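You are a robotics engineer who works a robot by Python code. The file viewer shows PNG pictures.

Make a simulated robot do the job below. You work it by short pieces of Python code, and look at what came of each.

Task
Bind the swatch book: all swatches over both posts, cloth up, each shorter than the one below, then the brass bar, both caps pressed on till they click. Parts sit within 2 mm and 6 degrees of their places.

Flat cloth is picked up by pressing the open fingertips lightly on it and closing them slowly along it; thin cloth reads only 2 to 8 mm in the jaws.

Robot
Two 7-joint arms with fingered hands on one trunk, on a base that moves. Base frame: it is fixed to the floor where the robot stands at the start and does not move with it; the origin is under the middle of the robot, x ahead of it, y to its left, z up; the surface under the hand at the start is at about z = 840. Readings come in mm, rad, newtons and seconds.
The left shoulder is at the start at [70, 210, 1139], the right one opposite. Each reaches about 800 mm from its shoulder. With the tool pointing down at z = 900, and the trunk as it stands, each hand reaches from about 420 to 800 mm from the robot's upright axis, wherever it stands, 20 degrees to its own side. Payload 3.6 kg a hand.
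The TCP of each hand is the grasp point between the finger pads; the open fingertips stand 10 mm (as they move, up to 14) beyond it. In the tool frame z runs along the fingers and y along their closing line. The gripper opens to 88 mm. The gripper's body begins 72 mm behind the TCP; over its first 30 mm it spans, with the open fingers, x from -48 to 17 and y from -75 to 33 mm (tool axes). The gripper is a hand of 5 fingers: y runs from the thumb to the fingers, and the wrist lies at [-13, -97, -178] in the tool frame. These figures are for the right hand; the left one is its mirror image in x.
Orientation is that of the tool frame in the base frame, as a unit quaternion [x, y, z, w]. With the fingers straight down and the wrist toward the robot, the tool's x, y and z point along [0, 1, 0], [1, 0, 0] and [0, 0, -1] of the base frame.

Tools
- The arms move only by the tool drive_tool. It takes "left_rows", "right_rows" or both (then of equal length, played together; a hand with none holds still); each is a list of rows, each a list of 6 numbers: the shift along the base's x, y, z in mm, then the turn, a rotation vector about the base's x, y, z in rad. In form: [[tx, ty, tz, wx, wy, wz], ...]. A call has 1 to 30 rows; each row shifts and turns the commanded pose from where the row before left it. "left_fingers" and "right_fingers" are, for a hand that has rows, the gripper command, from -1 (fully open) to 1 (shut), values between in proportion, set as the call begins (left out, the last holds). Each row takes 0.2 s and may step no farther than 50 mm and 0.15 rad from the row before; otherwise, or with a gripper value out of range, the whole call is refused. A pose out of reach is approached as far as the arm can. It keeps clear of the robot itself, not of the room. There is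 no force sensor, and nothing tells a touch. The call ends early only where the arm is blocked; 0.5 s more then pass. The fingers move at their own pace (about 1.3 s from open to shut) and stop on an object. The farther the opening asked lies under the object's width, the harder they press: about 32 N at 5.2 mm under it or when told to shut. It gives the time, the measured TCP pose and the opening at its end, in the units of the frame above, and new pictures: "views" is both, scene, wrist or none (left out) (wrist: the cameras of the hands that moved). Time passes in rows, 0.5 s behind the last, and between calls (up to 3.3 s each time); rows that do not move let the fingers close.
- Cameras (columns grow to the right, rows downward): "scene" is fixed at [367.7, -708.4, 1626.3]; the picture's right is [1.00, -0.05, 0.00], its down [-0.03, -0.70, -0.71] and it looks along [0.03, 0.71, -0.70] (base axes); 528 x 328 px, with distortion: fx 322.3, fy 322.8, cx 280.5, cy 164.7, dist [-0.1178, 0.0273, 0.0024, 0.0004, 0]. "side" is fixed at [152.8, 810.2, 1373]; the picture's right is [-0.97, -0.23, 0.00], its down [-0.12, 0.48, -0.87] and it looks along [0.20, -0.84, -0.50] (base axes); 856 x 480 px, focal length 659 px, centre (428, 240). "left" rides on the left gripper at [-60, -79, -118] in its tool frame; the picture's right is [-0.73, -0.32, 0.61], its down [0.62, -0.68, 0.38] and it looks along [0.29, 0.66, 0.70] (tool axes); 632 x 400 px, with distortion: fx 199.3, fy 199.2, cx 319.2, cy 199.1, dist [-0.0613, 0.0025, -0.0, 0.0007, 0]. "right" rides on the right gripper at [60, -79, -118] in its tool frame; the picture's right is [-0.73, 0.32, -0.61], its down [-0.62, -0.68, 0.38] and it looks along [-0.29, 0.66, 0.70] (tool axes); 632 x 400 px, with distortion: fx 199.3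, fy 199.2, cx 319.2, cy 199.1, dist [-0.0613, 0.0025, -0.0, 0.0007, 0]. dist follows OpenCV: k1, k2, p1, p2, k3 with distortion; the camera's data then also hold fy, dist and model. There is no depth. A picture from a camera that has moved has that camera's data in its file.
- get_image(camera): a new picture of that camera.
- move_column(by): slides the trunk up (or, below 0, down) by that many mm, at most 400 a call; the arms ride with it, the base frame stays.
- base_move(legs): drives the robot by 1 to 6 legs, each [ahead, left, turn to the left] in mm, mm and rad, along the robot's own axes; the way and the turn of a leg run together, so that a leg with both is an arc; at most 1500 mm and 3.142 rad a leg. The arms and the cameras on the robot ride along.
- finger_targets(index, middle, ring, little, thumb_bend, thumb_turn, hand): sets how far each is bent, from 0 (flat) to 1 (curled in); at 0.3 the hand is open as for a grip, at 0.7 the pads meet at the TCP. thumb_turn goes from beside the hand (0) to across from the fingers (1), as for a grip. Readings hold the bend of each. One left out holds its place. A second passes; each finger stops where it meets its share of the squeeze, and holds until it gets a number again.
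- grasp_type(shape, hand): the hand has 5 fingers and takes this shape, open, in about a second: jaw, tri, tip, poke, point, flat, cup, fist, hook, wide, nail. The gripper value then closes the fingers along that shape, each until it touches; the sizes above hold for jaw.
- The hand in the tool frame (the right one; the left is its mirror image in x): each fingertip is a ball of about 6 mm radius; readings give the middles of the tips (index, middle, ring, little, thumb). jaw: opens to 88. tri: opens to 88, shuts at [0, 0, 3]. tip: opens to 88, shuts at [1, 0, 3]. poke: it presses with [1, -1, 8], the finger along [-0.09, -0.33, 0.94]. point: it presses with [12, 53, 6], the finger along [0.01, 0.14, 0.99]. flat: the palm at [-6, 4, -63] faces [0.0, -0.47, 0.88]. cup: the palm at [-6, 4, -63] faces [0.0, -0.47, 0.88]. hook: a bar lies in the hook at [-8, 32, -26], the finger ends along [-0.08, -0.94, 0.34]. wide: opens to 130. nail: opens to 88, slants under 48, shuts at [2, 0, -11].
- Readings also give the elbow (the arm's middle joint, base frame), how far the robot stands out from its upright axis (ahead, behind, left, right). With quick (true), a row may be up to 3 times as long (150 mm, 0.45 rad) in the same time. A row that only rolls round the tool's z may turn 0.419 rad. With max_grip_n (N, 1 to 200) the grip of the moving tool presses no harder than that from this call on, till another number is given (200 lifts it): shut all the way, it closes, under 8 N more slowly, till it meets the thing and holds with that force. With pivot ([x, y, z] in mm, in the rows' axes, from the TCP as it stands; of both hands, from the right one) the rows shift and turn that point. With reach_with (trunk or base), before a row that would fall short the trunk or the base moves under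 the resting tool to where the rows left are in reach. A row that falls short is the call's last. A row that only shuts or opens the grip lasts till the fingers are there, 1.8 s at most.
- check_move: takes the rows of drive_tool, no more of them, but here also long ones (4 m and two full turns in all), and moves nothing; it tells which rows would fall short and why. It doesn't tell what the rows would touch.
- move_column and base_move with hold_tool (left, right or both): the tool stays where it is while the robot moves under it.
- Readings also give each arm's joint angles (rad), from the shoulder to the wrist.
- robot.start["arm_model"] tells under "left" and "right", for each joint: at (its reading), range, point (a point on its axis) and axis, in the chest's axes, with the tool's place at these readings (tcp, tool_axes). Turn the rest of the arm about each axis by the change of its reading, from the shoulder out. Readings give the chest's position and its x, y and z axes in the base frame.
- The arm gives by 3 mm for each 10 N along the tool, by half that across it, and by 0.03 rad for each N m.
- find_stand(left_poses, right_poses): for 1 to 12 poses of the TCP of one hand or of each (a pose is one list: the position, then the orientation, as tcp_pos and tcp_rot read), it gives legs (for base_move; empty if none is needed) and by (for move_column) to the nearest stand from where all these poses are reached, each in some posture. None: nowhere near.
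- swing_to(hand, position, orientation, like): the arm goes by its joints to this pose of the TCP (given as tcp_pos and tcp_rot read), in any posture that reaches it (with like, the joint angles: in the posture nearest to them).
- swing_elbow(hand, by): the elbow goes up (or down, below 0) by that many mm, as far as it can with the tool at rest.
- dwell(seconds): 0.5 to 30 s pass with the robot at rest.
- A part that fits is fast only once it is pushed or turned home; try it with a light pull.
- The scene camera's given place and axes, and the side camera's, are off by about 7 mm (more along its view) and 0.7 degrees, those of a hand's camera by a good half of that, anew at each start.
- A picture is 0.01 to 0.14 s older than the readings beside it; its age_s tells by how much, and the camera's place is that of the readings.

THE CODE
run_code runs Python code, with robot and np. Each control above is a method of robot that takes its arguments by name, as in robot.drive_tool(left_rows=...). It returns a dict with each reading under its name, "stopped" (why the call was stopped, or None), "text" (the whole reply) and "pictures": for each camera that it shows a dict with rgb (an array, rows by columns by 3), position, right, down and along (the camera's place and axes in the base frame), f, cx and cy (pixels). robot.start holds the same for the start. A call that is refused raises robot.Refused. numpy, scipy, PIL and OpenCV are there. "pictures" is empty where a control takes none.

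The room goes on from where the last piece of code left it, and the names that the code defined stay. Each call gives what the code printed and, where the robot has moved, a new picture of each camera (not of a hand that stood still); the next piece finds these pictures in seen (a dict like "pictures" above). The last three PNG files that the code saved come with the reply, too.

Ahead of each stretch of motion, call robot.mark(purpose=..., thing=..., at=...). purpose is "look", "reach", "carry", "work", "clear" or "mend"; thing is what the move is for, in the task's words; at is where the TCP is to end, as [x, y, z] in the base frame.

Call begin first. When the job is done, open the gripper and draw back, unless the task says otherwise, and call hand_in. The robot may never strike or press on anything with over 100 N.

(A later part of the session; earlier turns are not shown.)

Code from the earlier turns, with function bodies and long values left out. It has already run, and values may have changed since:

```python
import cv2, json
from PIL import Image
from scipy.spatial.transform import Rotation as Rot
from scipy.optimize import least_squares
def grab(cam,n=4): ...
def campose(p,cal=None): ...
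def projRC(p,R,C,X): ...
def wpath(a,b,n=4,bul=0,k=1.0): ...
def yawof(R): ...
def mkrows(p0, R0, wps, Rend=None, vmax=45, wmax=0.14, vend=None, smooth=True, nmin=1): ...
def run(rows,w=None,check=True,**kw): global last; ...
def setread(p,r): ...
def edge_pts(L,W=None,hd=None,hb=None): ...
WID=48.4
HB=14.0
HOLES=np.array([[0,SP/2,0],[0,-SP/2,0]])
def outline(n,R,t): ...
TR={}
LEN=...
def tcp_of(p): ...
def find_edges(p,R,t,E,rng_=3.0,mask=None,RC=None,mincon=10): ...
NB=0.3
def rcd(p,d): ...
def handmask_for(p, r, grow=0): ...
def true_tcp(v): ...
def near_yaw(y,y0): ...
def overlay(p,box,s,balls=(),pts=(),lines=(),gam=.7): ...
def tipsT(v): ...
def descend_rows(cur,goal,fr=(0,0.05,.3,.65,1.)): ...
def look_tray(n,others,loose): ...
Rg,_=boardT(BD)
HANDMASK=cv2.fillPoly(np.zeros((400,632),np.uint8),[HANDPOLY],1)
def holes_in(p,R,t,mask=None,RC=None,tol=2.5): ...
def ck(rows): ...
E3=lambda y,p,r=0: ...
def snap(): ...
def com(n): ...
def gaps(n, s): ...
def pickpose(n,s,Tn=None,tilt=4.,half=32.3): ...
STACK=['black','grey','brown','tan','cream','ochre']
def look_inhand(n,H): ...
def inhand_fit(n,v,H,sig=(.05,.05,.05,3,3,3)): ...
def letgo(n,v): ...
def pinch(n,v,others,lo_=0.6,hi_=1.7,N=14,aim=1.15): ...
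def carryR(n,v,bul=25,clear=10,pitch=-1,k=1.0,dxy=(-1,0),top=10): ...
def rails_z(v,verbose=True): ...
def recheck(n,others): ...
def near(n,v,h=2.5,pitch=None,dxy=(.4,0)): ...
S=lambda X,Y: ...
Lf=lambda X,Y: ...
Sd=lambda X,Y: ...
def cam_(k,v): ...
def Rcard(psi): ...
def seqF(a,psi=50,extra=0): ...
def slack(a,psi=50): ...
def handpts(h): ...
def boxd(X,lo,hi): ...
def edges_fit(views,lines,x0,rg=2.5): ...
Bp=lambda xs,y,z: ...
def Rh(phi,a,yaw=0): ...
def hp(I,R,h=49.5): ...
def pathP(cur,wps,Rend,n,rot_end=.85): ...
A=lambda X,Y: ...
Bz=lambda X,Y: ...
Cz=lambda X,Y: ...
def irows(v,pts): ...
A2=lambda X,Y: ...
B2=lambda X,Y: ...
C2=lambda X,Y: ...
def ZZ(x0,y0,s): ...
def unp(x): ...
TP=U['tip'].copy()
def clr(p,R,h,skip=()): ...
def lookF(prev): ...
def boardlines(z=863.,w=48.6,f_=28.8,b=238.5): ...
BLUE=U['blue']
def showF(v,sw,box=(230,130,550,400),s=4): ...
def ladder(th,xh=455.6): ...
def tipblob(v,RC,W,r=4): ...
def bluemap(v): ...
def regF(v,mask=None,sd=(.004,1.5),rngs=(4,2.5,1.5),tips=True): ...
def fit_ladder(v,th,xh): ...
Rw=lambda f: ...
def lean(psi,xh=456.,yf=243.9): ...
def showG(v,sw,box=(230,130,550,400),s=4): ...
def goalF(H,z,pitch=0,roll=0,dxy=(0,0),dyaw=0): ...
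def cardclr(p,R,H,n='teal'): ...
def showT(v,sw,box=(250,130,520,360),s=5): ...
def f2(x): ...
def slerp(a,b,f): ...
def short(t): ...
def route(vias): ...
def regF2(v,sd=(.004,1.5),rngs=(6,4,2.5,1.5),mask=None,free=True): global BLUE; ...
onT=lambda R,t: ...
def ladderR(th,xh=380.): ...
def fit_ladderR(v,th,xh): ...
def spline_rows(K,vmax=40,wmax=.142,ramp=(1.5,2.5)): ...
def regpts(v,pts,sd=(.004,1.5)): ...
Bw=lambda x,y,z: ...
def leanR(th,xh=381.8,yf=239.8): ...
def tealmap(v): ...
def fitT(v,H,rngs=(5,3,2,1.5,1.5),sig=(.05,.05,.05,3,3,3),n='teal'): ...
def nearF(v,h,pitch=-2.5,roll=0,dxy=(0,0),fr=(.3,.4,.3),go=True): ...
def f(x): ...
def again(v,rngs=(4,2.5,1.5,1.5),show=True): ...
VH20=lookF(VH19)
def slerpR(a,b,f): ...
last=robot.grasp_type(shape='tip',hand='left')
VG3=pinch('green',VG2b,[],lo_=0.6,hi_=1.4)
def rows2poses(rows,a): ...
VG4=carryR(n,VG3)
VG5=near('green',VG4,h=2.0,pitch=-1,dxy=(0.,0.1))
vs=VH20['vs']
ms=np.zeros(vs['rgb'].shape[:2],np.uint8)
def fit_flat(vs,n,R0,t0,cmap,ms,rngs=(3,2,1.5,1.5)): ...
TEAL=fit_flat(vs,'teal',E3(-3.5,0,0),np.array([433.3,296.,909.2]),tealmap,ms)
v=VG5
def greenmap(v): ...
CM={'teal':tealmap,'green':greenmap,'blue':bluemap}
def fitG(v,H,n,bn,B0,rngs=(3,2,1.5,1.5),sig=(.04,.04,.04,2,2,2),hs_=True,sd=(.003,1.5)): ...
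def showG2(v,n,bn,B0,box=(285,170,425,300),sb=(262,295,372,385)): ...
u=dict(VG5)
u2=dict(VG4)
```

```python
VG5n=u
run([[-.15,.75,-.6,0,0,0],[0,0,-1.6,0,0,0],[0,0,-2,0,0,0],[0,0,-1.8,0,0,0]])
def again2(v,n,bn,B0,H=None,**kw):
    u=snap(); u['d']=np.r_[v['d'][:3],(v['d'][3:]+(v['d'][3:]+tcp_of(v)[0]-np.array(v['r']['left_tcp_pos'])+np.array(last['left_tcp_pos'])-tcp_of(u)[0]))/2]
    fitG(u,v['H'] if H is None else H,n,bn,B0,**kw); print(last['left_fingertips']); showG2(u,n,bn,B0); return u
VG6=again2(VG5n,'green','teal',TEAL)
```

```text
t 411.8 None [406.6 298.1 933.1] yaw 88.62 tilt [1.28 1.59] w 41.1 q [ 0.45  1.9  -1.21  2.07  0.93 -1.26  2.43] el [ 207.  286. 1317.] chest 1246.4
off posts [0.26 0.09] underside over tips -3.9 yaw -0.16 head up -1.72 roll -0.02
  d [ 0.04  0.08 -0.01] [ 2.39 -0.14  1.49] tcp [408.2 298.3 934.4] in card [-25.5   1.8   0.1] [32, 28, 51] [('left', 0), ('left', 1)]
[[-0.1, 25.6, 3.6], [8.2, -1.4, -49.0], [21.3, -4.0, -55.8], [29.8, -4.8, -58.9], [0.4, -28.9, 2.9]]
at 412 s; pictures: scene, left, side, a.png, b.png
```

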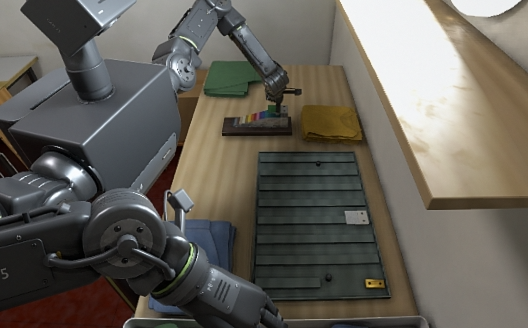

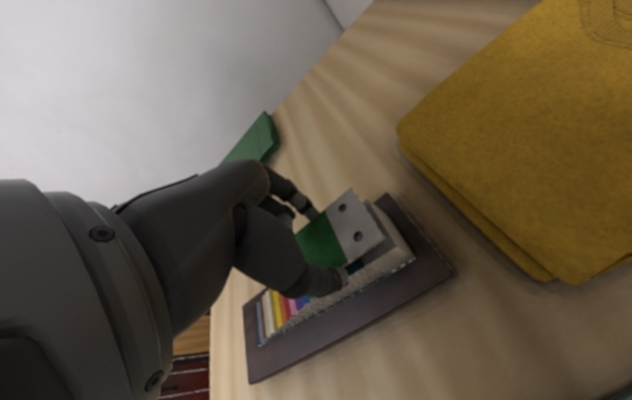

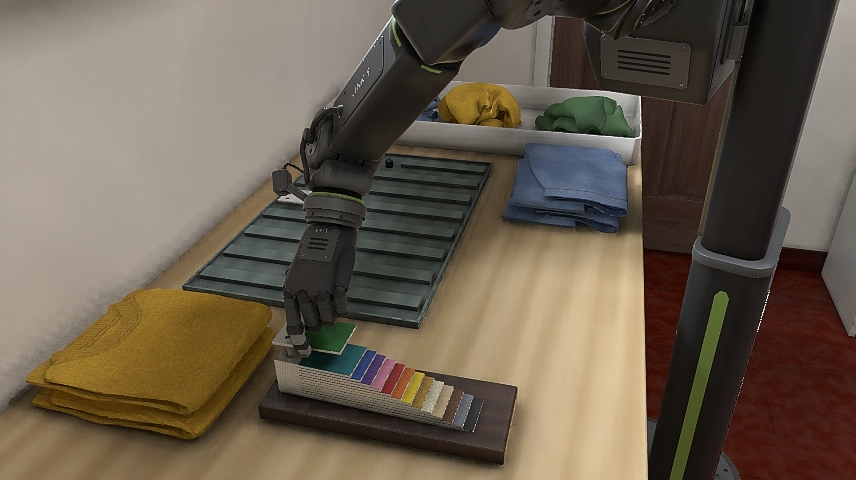

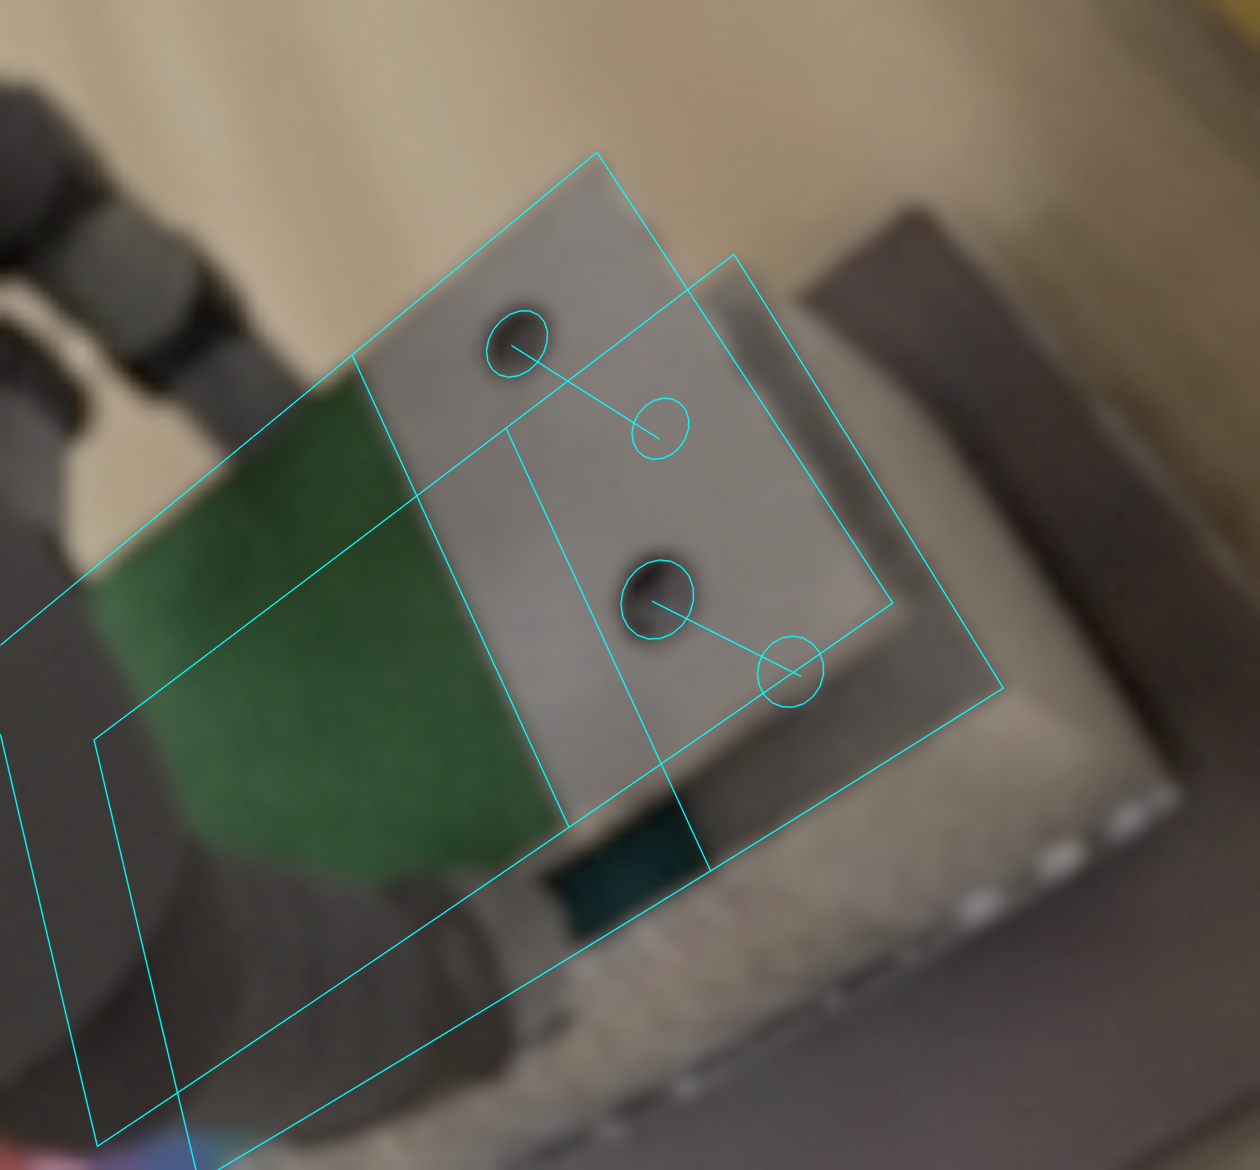

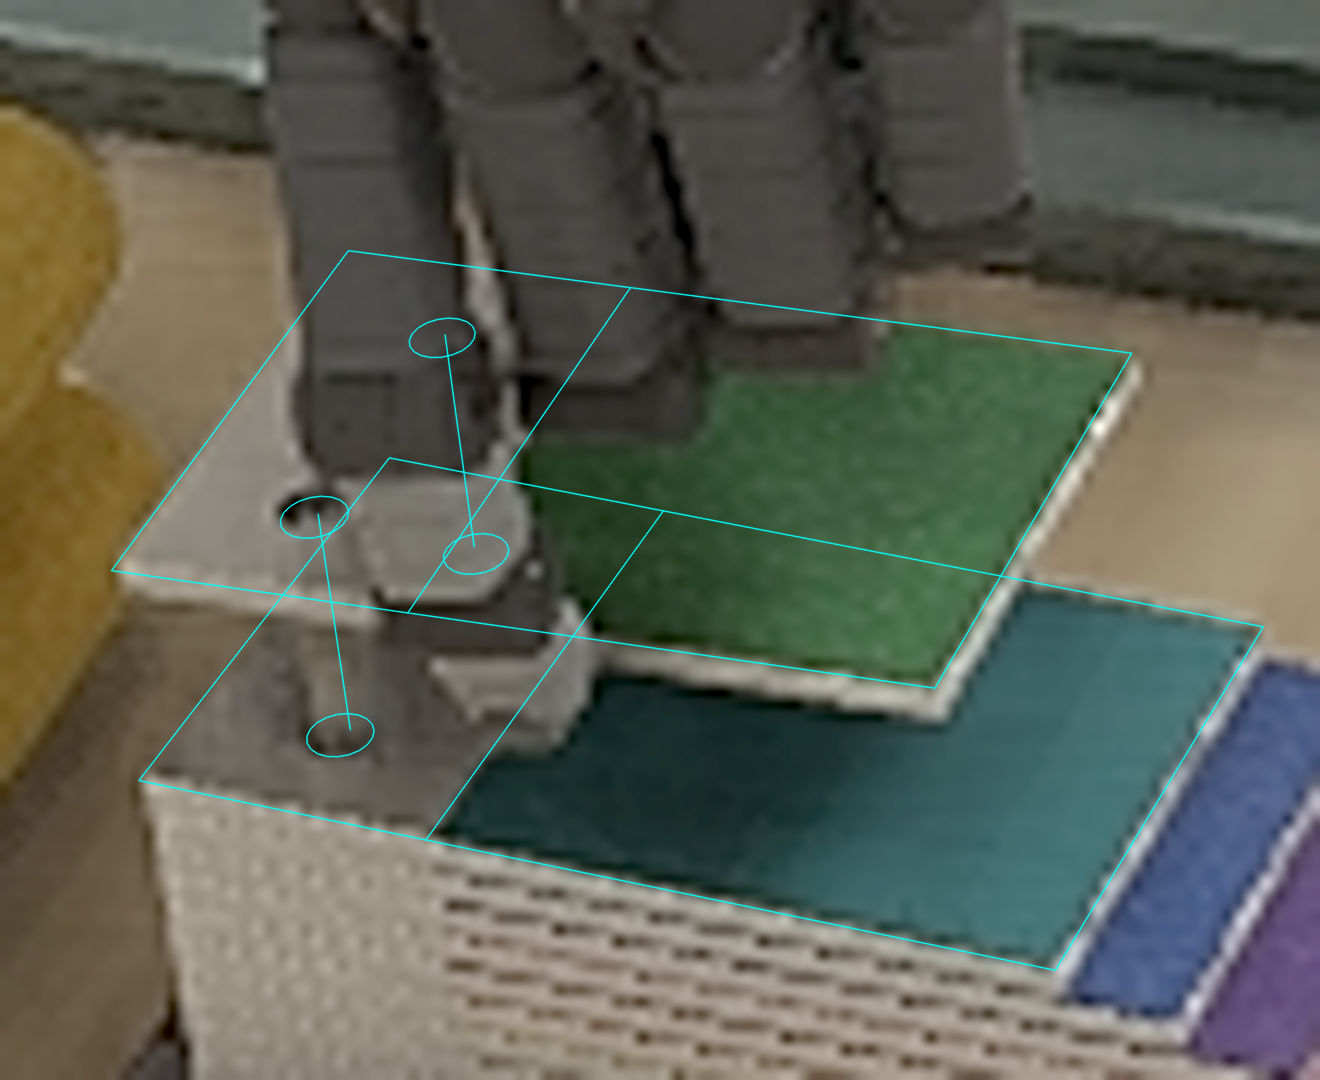

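```python
run([[0,0,-2.5,0,0,0],[0,0,-4,0,0,0],[0,0,-3.5,0,0,0],[0,0,-2,0,0,0]])
robot.mark(purpose='clear',thing='green swatch',at=[408.,298.,922.])
run([[0,0,0,0,0,0]],w=53,check=False)
v=snap(); v['d']=VG6['d'].copy(); VG7=v
GREEN=fit_flat(v['vs'],'green',E3(-1.5,0,0),np.array([433.3,296.2,912.75]),greenmap,handmask_for(v['vs'],last).astype(np.uint8))
ln=outline('green',*GREEN)
Image.fromarray(overlay(v['vs'],(262,295,372,385),12,lines=ln)).save('b.png'); Image.fromarray(overlay(v,(285,170,425,300),9,lines=ln)).save('a.png')
```

```text
t 413.2 None [407.8 298.  922.9] yaw 88.62 tilt [1.28 1.59] w 40.6 q [ 0.44  1.87 -1.22  2.05  0.9  -1.25  2.45] el [ 212.  286. 1308.] chest 1246.4
t 414.8 None [407.9 298.  922.8] yaw 88.62 tilt [1.28 1.59] w 54.4 q [ 0.44  1.87 -1.22  2.05  0.9  -1.25  2.45] el [ 212.  286. 1308.] chest 1246.4
green 56 yaw -1.01 [432.95 296.77 912.75]
at 415 s; pictures: scene, left, side, b.png, a.png
```

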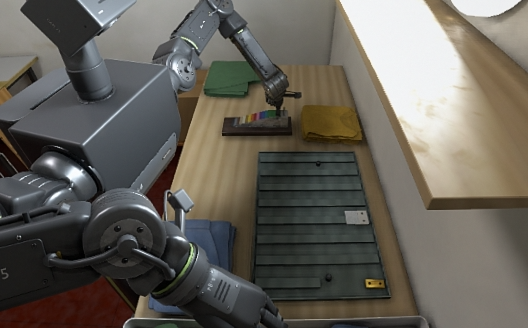

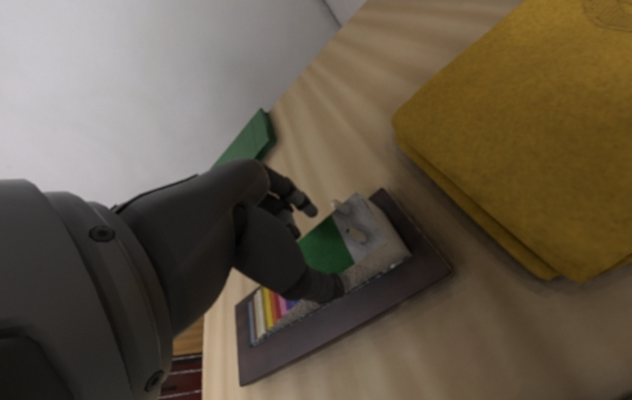

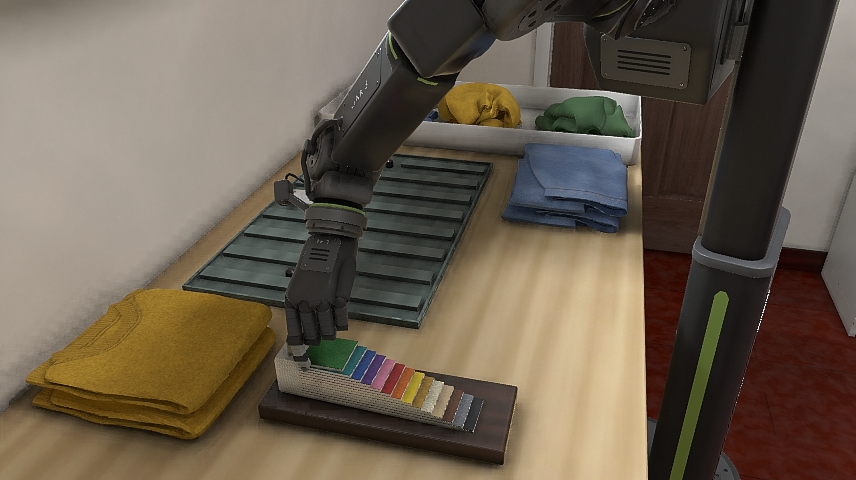

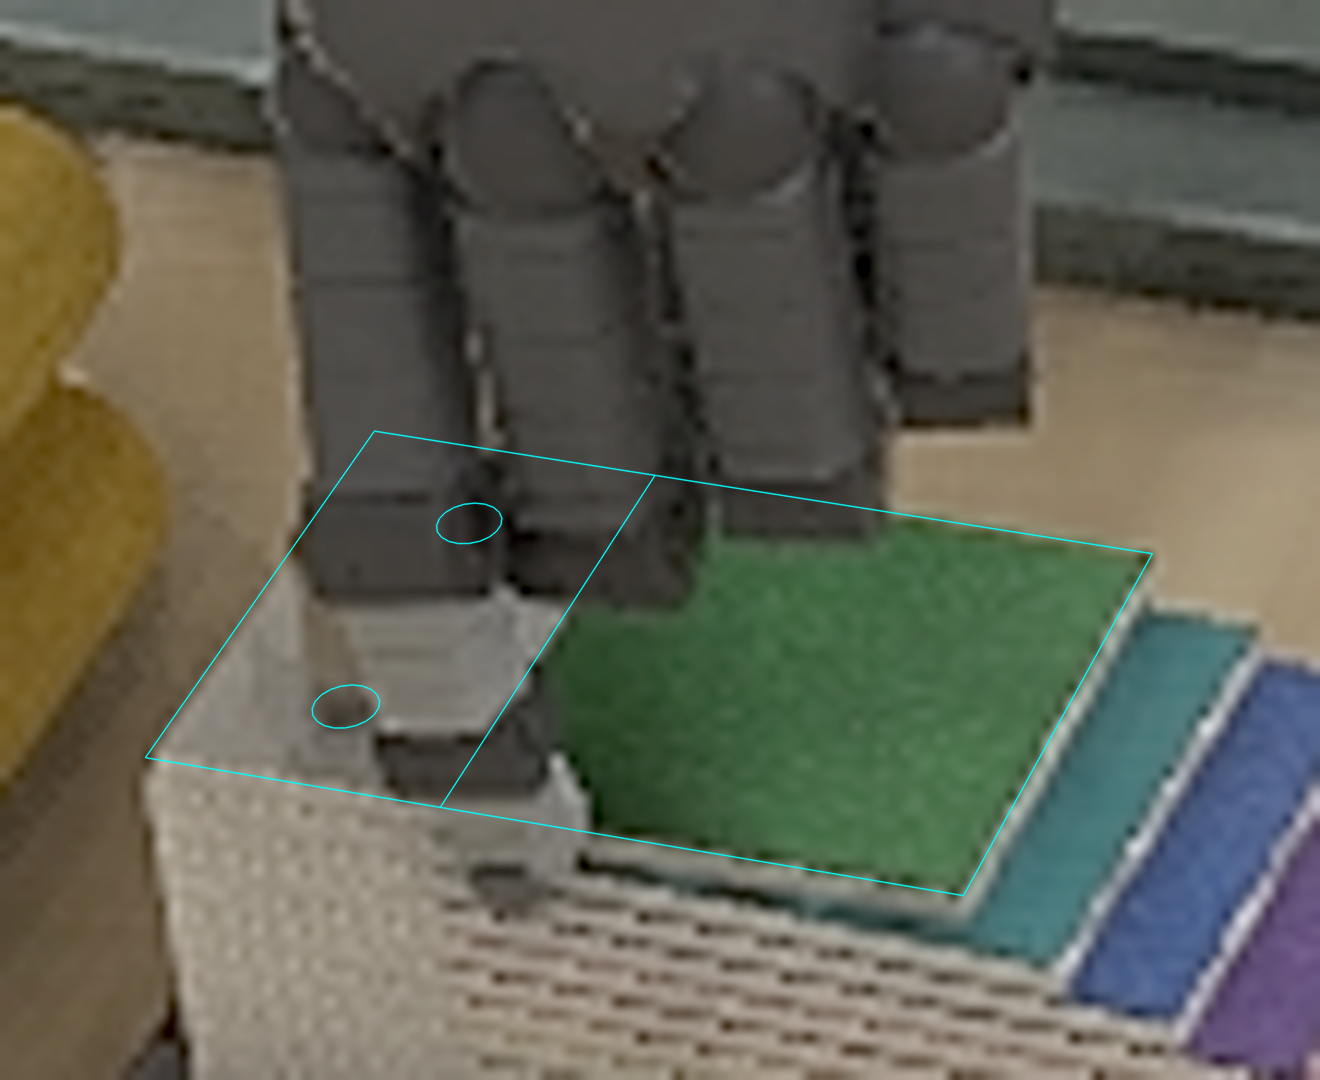

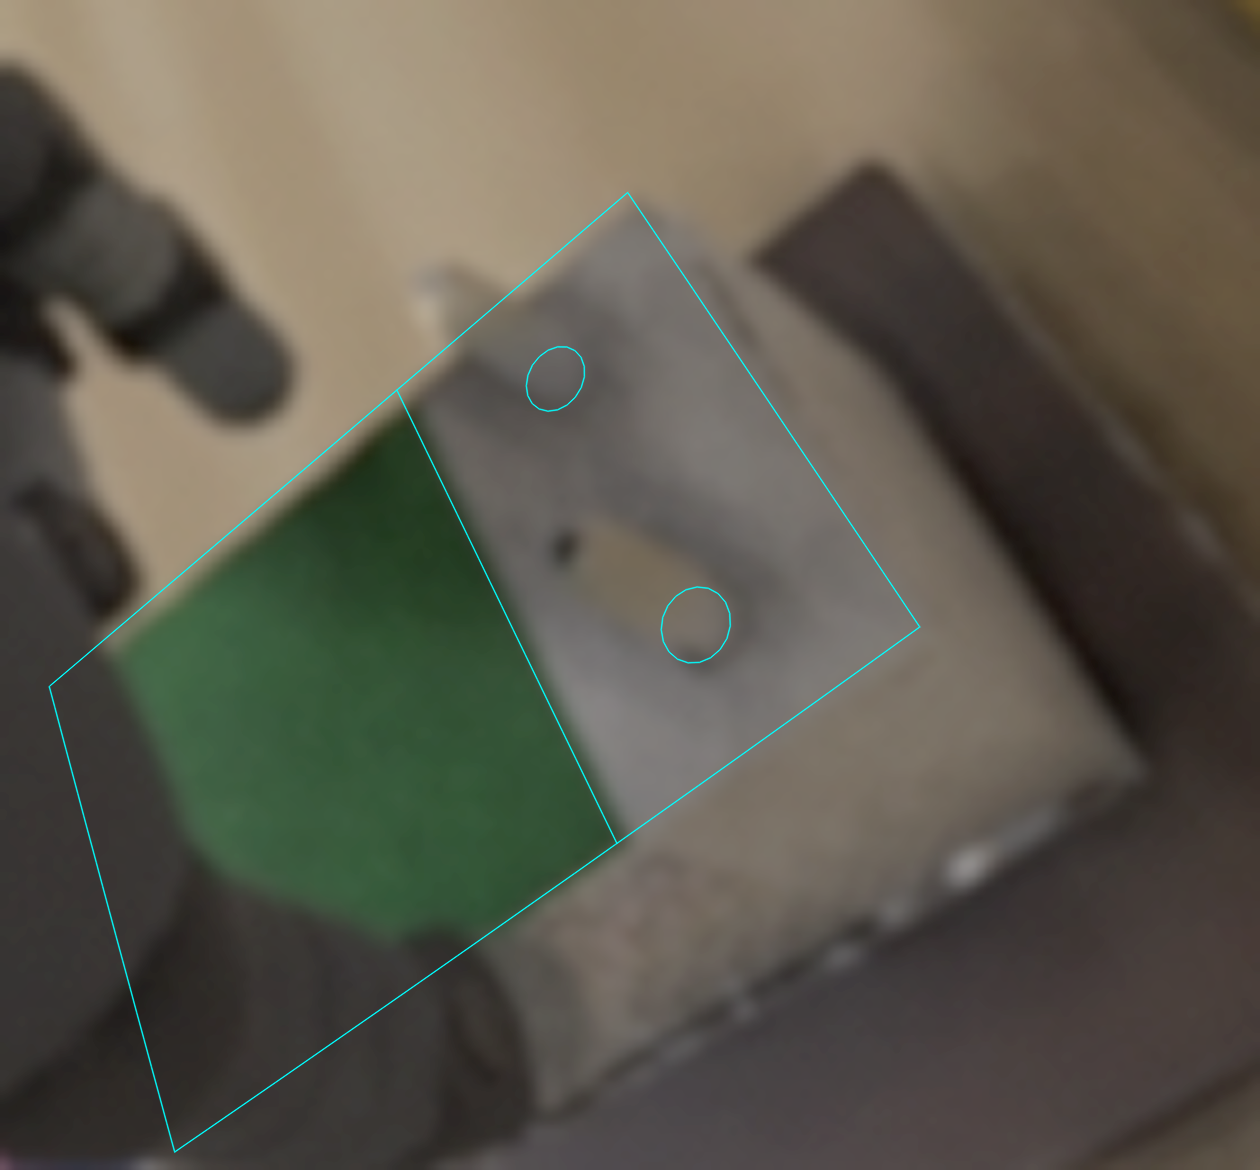

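```python
TR['green']=(GREEN[0],np.array([433.2,295.4,912.2])); STACK.append('green'); BELOW='green'
n='white'; s=com(n)+2; print(com(n),gaps(n,s))
v=VG7; cur=true_tcp(v); cur=(np.array([408.5,298.,922.5]),cur[1])
g=pickpose(n,s,tilt=-1.); hv=(g[0]+[0,0,11],g[1]); print(g[0],yawof(g[1]))
ya=near_yaw(yawof(cur[1]),90); yb=near_yaw(yawof(hv[1]),-90)
for k,bul in [(.9,1e-6),(.6,1e-6),(.3,1e-6),(0.,1e-6),(.6,-40),(.9,-40)]:
    first=(404,280,942,85); zs=[950,944,932,915,893]
    w=[np.array(q) for q in wpath(first,(*hv[0],yb),len(zs)+1,bul=bul,k=k)]
    for q,z in zip(w,zs): q[2]=z
    rows=mkrows(cur[0],cur[1],[(407.5,297,933,ya-1),first]+w,Rend=hv[1],wmax=.148,vmax=46)
    Pp=rows2poses(rows,cur); mn=[clr(p,R,33,skip=[(k_,o) for k_ in ('thumb','index') for o in ('tray','table')])[0] for p,R in Pp]
    print(k,bul,len(rows),short(ck(rows+[[0,0,-11,0,0,0]])),mn[:7],min(m[1] for m in mn[7:]))
    print('   ',[tuple(p[:2].round().astype(int).tolist()) for p,R in Pp[::3]])
```

```text
19.250000000000004 [30.0, 30.0]
[ 623.24 -154.69  860.12] -91.6678543424985
0.9 1e-06 24 OK [('thumb-stack', 2.8), ('index-stack', 16.8), ('index-post', 16.2), ('index-post', 6.6), ('index-post', 35.6), ('index-shirt', 39.0), ('index-shirt', 38.3)] 27.5
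    [(408, 298), (430, 250), (503, 203), (556, 137), (596, 64), (619, -9), (627, -74), (627, -127), (623, -155)]
0.6 1e-06 24 OK [('thumb-stack', 2.8), ('index-stack', 16.8), ('index-post', 17.2), ('index-post', 5.3), ('index-post', 28.9), ('index-shirt', 41.0), ('index-shirt', 38.3)] 27.5
    [(408, 298), (425, 247), (485, 199), (531, 134), (568, 65), (593, -4), (609, -67), (619, -123), (623, -155)]
0.3 1e-06 24 OK [('thumb-stack', 2.8), ('index-stack', 16.8), ('index-post', 18.3), ('index-post', 6.1), ('index-post', 24.4), ('index-stack', 45.7), ('index-shirt', 39.5)] 27.5
    [(408, 298), (421, 245), (468, 194), (506, 131), (539, 66), (567, 2), (591, -61), (611, -119), (623, -155)]
0.0 1e-06 24 OK [('thumb-stack', 2.8), ('index-stack', 16.9), ('index-post', 19.3), ('index-post', 8.7), ('index-post', 22.9), ('index-stack', 43.5), ('index-shirt', 46.4)] 27.5
    [(408, 298), (416, 243), (450, 189), (481, 128), (511, 68), (542, 7), (572, -54), (603, -114), (623, -155)]
0.6 -40 24 OK [('thumb-stack', 2.8), ('index-stack', 16.8), ('index-post', 18.2), ('index-post', 5.9), ('index-post', 19.8), ('index-stack', 40.6), ('index-shirt', 41.5)] 27.5
    [(408, 298), (419, 247), (461, 199), (496, 134), (528, 65), (556, -4), (583, -67), (607, -123), (623, -155)]
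0.9 -40 24 OK [('thumb-stack', 2.8), ('index-stack', 16.8), ('index-post', 17.2), ('index-post', 4.8), ('index-post', 24.3), ('index-shirt', 42.8), ('index-shirt', 38.3)] 27.5
    [(408, 298), (424, 250), (478, 203), (521, 137), (556, 64), (582, -9), (601, -74), (615, -127), (623, -155)]
at 415 s; pictures: scene, side
```

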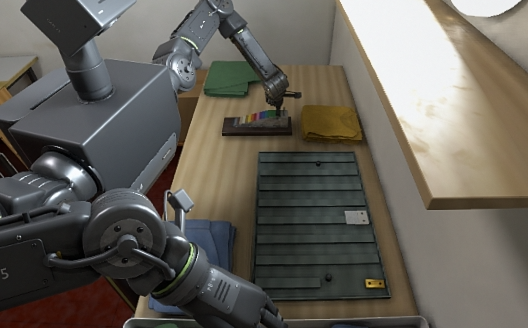

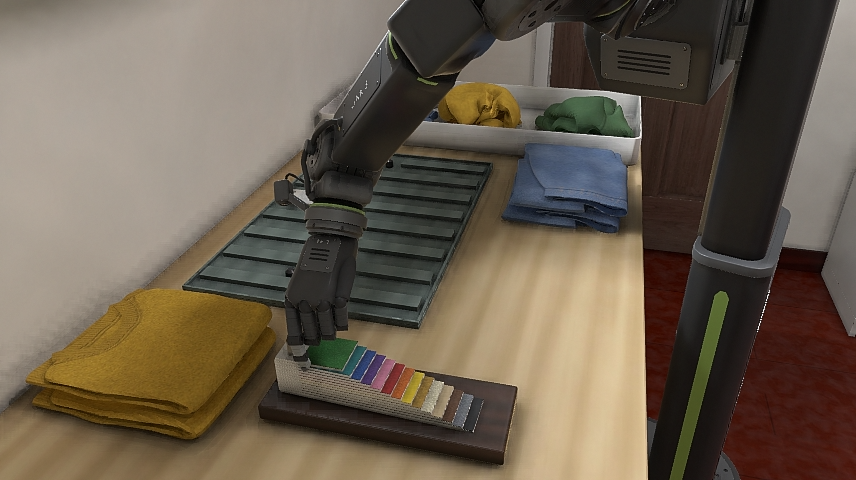

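```python
first=(404,278,954,85); zs=[958,948,934,915,893]
w=[np.array(q) for q in wpath(first,(*hv[0],yb),len(zs)+1,bul=1e-6,k=.3)]
for q,z in zip(w,zs): q[2]=z
rows=mkrows(cur[0],cur[1],[(407.5,296,937,ya-1),first]+w,Rend=hv[1],wmax=.148,vmax=46)
Pp=rows2poses(rows,cur); mn=[clr(p,R,33,skip=[(k_,o) for k_ in ('thumb','index') for o in ('tray','table')])[0] for p,R in Pp]
c=ck(rows+[[0,0,-11,0,0,0]]); print(len(rows),short(c),mn[:7],min(m[1] for m in mn[7:])); assert c=='OK' and min(m[1] for m in mn[1:])>10
robot.mark(purpose='reach',thing='white swatch',at=[float(x) for x in g[0]])
run(rows,w=52)
VW1=look_tray('white',[],('white',)); rails_z(VW1); inhand_fit('white',VW1,VW1['H'],sig=(.004,.004,.03,3,3,3))
VW1['vs']=grab('side',4); VW1['vc']=grab('scene',4)
```

```text
24 OK [('thumb-stack', 2.8), ('thumb-stack', 19.5), ('index-post', 24.3), ('index-post', 14.8), ('index-post', 26.2), ('index-stack', 48.9), ('index-shirt', 47.8)] 27.5
t 420.1 None [ 620.2 -158.   871.9] yaw -91.72 tilt [-1.03 -0.21] w 52.2 q [ 0.9   0.67 -1.    1.1   1.67 -1.1  -1.16] el [ 387.   96. 1104.] chest 1250.0
d [0.   0.   0.01] [-1.01 -0.61  3.03] sd [1.5  1.35 0.59] true tcp [ 620.39 -157.2   873.27] {'white': (17, 0, [-0.0, -0.9, -0.5])}
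tcp in swatch frame [-24.    -1.85  14.55] tips [[-24.3, -34.2, 12.9], [-15.6, 1.9, 53.6], [-2.9, 4.4, 59.9], [6.5, 5.7, 66.8], [-24.7, 30.1, 10.8]]
rails 349 height over card top 14.21 vs card fit 14.57 dy 0.05
white 46 tcp in card [-24.72  -3.6   12.27] nominal tips z [9.63 9.5 ] pitch -0.0 sd [0.22 0.21 0.18 0.11 0.21 0.39]
at 420 s; pictures: scene, left, side, a.png
```

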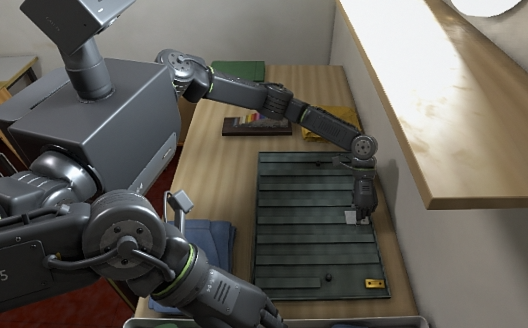

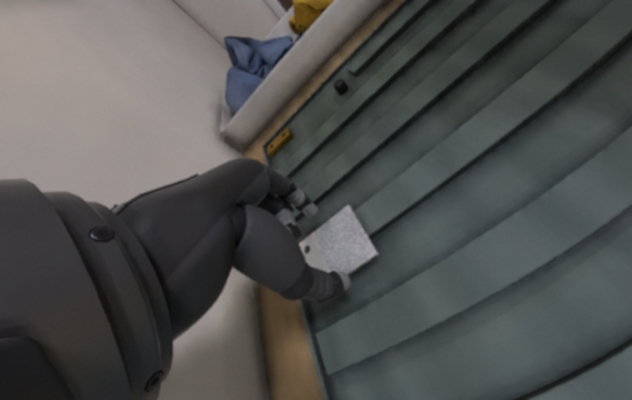

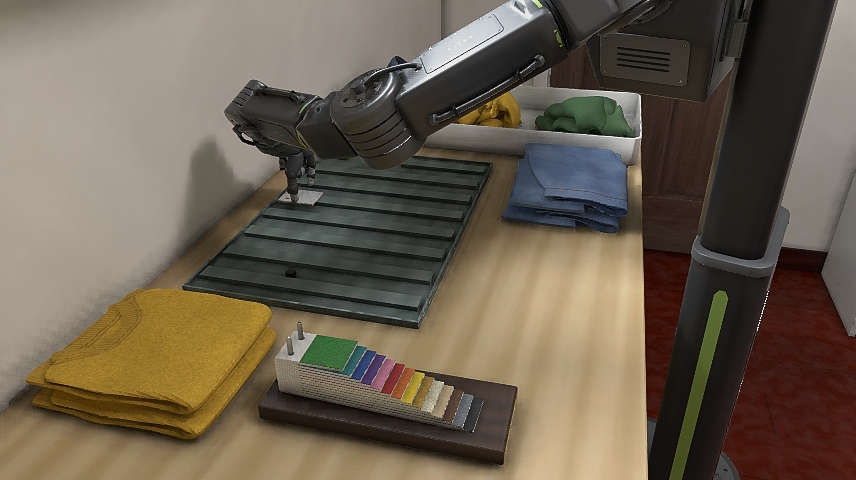

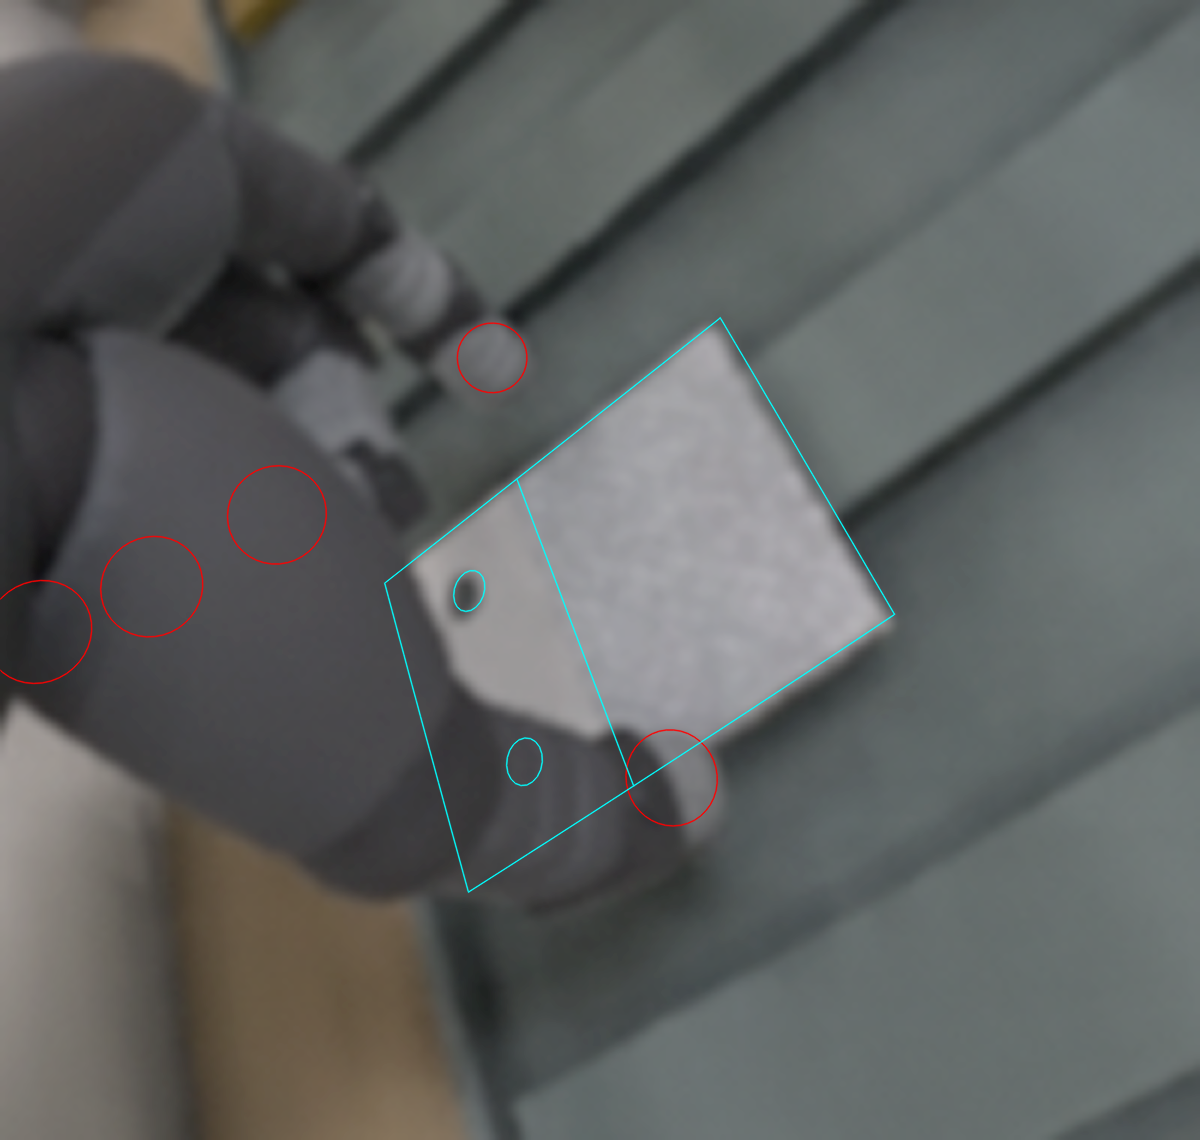

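```python
v=VW1
v2=grab('left',8); v['avg']=(v['avg']*3+v2['avg']*8)/11
a=v['avg'][190:300,290:395]
def sc(b,lo,hi): return np.clip((b-lo)/(hi-lo)*255,0,255).astype(np.uint8)
br=cv2.GaussianBlur((a[...,2]-a[...,0])/(a.sum(-1)/3),(0,0),.6); mg=cv2.GaussianBlur(((a[...,2]+a[...,0])/2-a[...,1])/(a.sum(-1)/3),(0,0),.6)
ims=[sc(a.mean(-1),60,190),sc(br,-.08,.08),sc(mg,-.08,.05)]
Image.fromarray(np.hstack(ims)).resize((105*3*6,110*6),Image.BICUBIC).save('a.png')
Image.fromarray(np.clip((a-60)*1.9,0,255).astype(np.uint8)).resize((1050,1100),Image.BICUBIC).save('b.png')
print(HB,WID,NB)
```

```text
14.0 48.4 0.3
at 420 s; pictures: a.png, b.png
```

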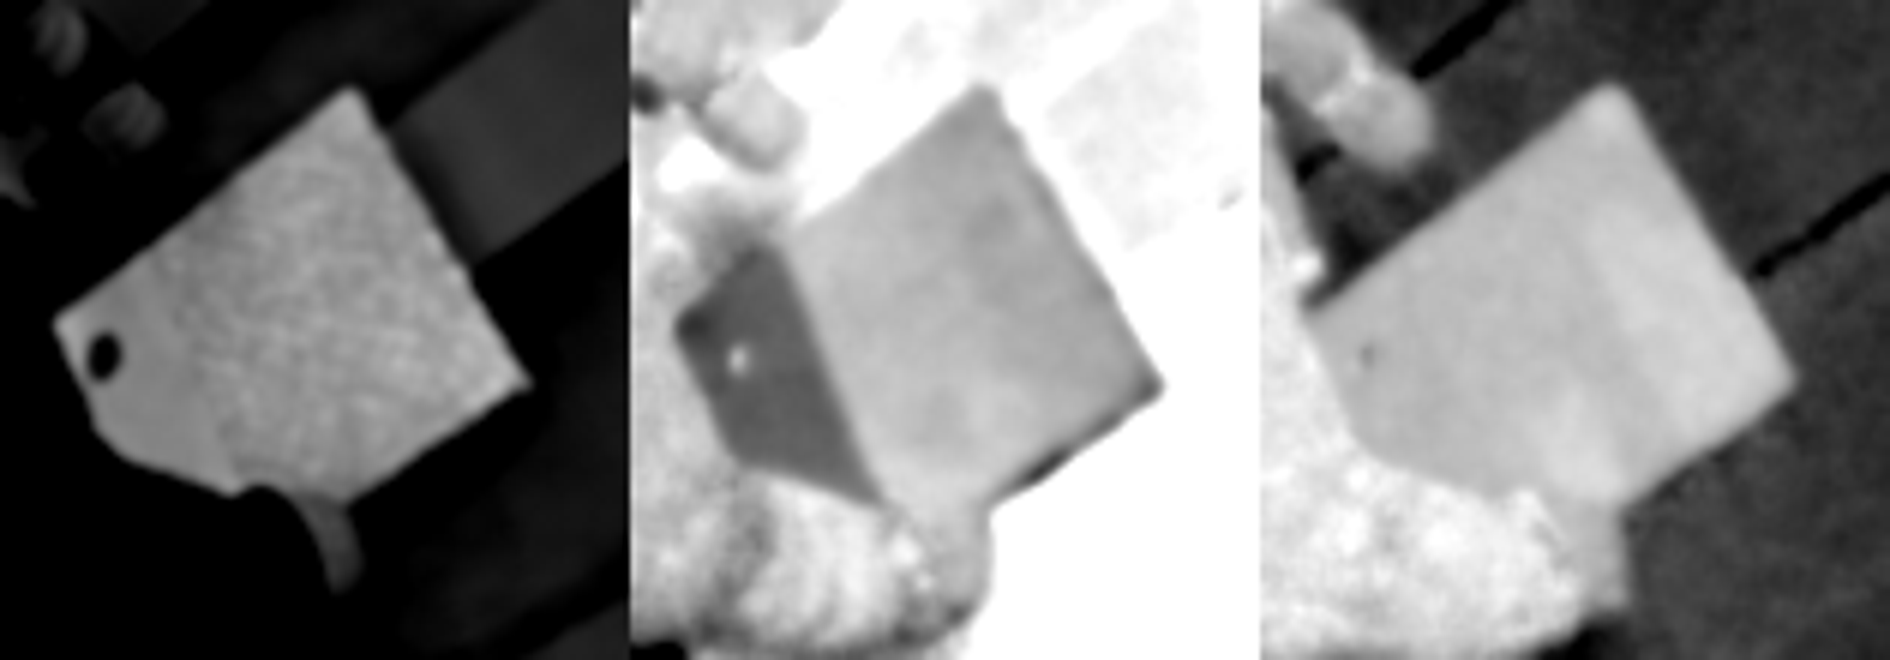

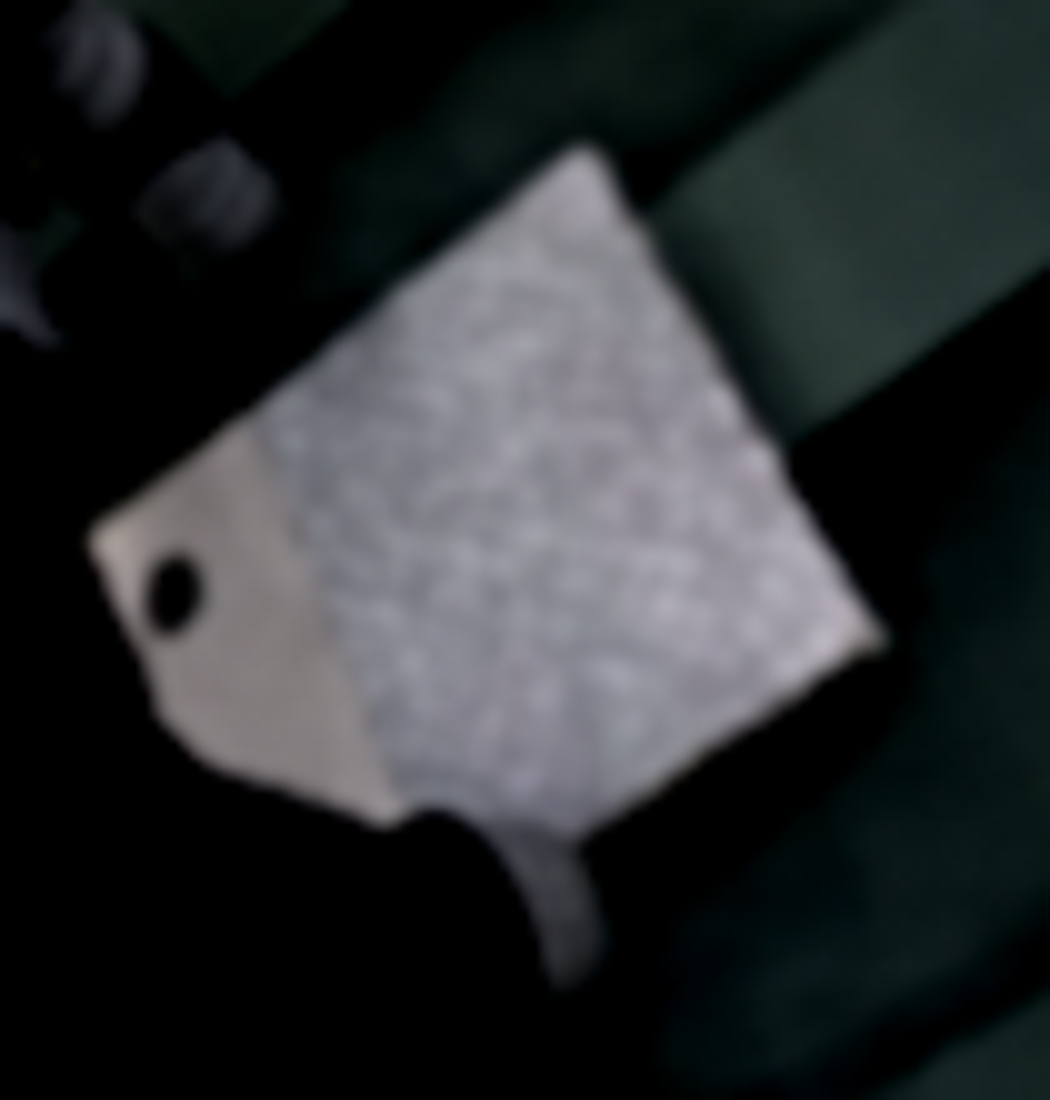

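```python
def whitemap(v):
    q=dict(v); a=cv2.GaussianBlur(v['avg'].astype(np.float32),(0,0),.5); b=np.clip((a[...,2]-a[...,0])/(a.sum(-1)/3+5)*900+128,0,255); q['avg']=np.repeat(b[...,None],3,-1); return q
MW=HANDMASK.astype(np.uint8).copy()
def white_obs(v,Rs,ts,rg,mk,RC,zn=-1.75):
    E=edge_pts(LEN['white']); E=E[:]; uv,nn,con,nr=find_edges(v,Rs,ts,E,rg,mk,RC,14); b=E[:,4]==3
    u2,_,_,_=find_edges(whitemap(v),Rs,ts,E,rg,mk,RC,12); uv[b]=u2[b]; ok=np.isfinite(uv[:,0])
    X=np.c_[E[:,:2],np.where(nr&~b,zn,0)]; s=np.where(b,.5,np.where(nr,.6,.3))
    return X[ok],uv[ok],nn[ok],s[ok],E[ok,4]
def fitW(v,H,sig,rngs=(4,2.5,1.5,1.5),mk=None,zn=-1.75):
    mk=MW if mk is None else mk
    p,R=true_tcp(v); RC=rcd(v,v['d']); R0=R@H[0]; t0=R@H[1]+p; x=np.zeros(6); sig=np.array(sig,float)
    pose=lambda x:(Rot.from_rotvec(x[:3]).as_matrix()@R0,p+Rot.from_rotvec(x[:3]).as_matrix()@(t0-p)+x[3:])
    for rg in rngs:
        Rs,ts=pose(x); X,uv,nn,s,kd=white_obs(v,Rs,ts,rg,mk,RC,zn); hs=holes_in(v,Rs,ts,None,RC,rg); hs=[(i,u) for i,u in hs if not mk[int(u[1]),int(u[0])]]
        def f(x):
            Rs,ts=pose(x); r=((projRC(v,*RC,X@Rs.T+ts)-uv)*nn).sum(1)/s
            r=np.concatenate([r]+[(projRC(v,*RC,Rs@HOLES[i]+ts)-u)/.2 for i,u in hs]); return np.r_[x/sig,np.sign(r)*np.sqrt(np.log1p(r**2))]
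        so=least_squares(f,x,x_scale=sig); x=so.x
    Rs,ts=pose(x); r=((projRC(v,*RC,X@Rs.T+ts)-uv)*nn).sum(1)
    print('white tcp in card',((p-ts)@Rs).round(2),'yaw %.2f'%np.degrees(np.arctan2(Rs[1,0],Rs[0,0])),'pitch in hand %.1f'%np.degrees(np.arcsin(R[:,0]@Rs[:,2])),{int(k):(int((kd==k).sum()),round(float(np.median(r[kd==k])),2)) for k in np.unique(kd)},len(hs))
    return (Rs,ts),(R.T@Rs,R.T@(ts-p))
v=VW1; v['d'][5]+=14.25-14.57
p,R=true_tcp(v); Rs,ts=v['sw']; H=(R.T@Rs,R.T@(ts-p))
sw_,H_=fitW(v,H,(.002,.002,.03,3,3,3))
sw_,H_=fitW(v,H,(.002,.002,.03,3,3,.05)); v['sw']=sw_; v['H']=H_
Image.fromarray(overlay(v,(280,180,400,300),10,[(X,6) for X in tipsT(v)[[0,4]]],lines=outline('white',*sw_))).save('a.png')
```

```text
white tcp in card [-25.77  -1.33  15.29] yaw -2.16 pitch in hand 0.2 {0: (7, -0.26), 1: (11, 0.0), 3: (14, -0.16), 4: (21, 0.24), 6: (5, -0.09)} 0
white tcp in card [-25.41  -2.05  14.24] yaw -2.11 pitch in hand 0.2 {0: (7, 0.18), 1: (11, 0.07), 3: (14, -0.3), 4: (21, 0.32), 6: (5, -0.06)} 0
at 420 s; pictures: a.png
```

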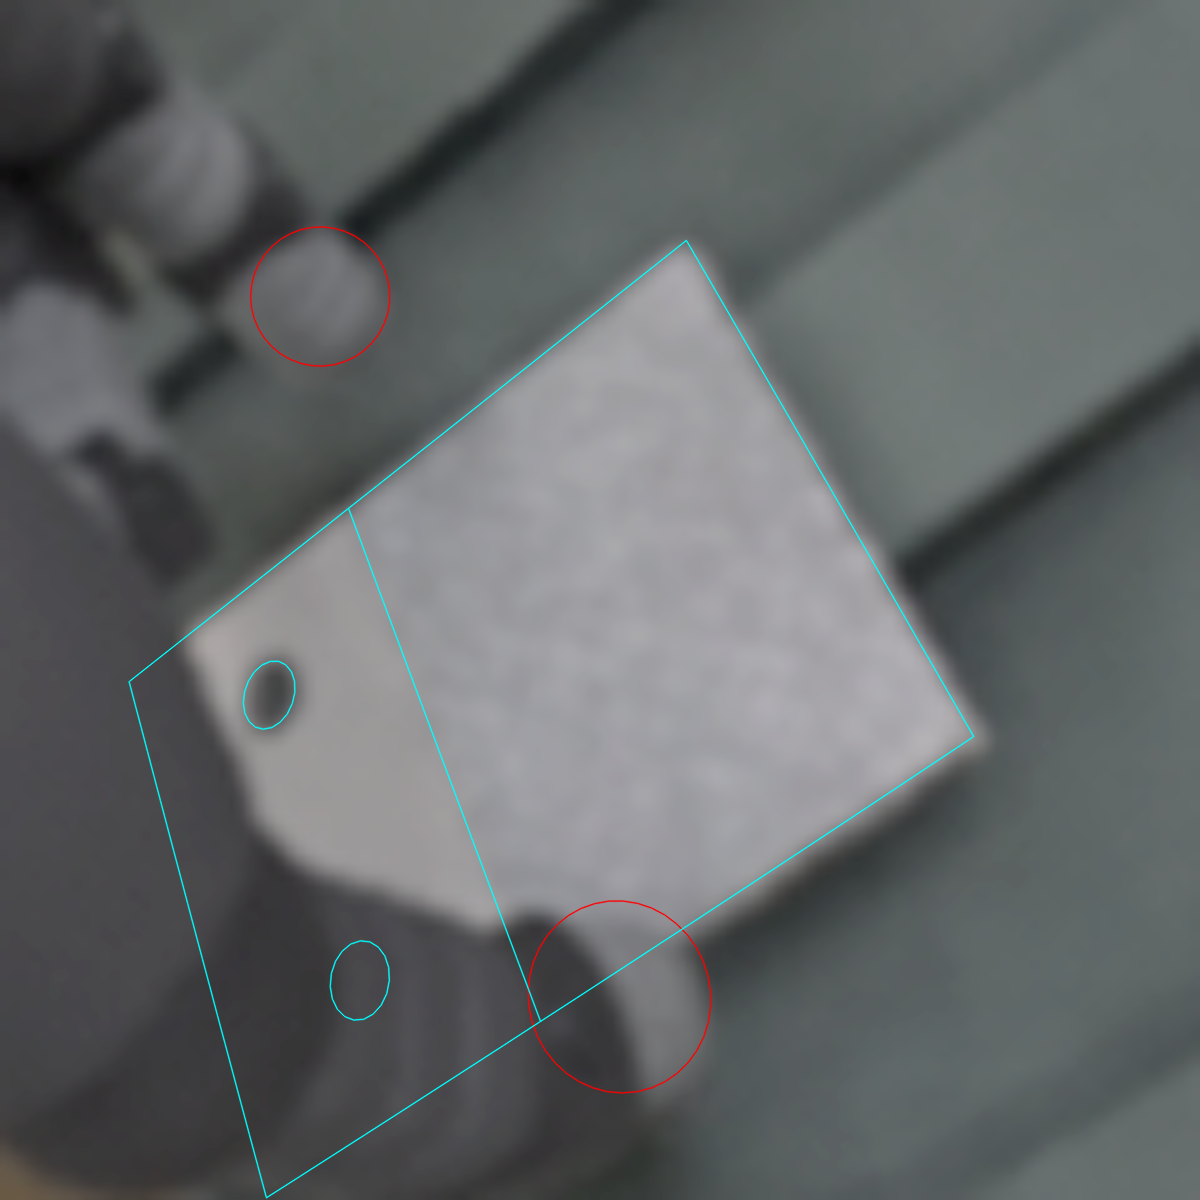

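```python
n='white'; v=VW1; cur=true_tcp(v); TR[n]=v['sw']; g=pickpose(n,com(n)+1.1,tilt=-1); g=(g[0]+[0,0,.05],g[1]); print(g[0]-cur[0],np.degrees(Rot.from_matrix(g[1]@cur[1].T).as_rotvec()))
run(descend_rows(cur,g,fr=(0.05,.35,.75,1.)))
def look_white(prev):
    v=setread(grab('left',8),last); v['d']=np.r_[prev['d'][:3],(prev['d'][3:]+(prev['d'][3:]+tcp_of(prev)[0]-np.array(prev['r']['left_tcp_pos'])+np.array(last['left_tcp_pos'])-tcp_of(v)[0]))/2]
    for i in range(2):
        z=rails_z(v); v['d'][5]+=z-(true_tcp(v)[0][2]-858.7)
    p,R=true_tcp(v); Rs,ts=prev['sw']; H=(R.T@Rs,R.T@(ts-p))
    fitW(v,H,(.002,.002,.03,3,3,3)); v['sw'],v['H']=fitW(v,H,(.002,.002,.03,3,3,.05)); print(last['left_fingertips'])
    Image.fromarray(overlay(v,(280,180,400,300),10,[(X,6) for X in tipsT(v)[[0,4]]],lines=outline('white',*v['sw']))).save('a.png'); return v
VW2=look_white(VW1)
```

```text
[  5.13   1.87 -12.79] [ 0.03 -0.76 -0.19]
t 421.2 None [ 627.4 -154.4  857.7] yaw -91.72 tilt [-1.16 -1.01] w 52.2 q [ 0.89  0.65 -0.99  1.04  1.67 -1.08 -1.22] el [ 388.   85. 1099.] chest 1250.0
rails 336 height over card top 0.85 vs card fit 0.63 dy -0.04
rails 336 height over card top 0.85 vs card fit 0.85 dy -0.04
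white tcp in card [-20.77   2.04   2.2 ] yaw -1.46 pitch in hand 1.2 {0: (9, -0.09), 1: (6, -0.08), 3: (18, -0.03), 4: (21, 0.09)} 0
white tcp in card [-20.26   1.14   0.86] yaw -1.63 pitch in hand 1.2 {0: (8, 0.23), 1: (6, 0.13), 3: (18, -0.33), 4: (21, 0.37)} 0
[[-0.4, 32.3, 2.2], [8.6, -3.1, -39.1], [21.3, -5.4, -45.4], [30.7, -6.6, -52.2], [-0.6, -32.0, 3.2]]
at 421 s; pictures: scene, left, side, a.png
```

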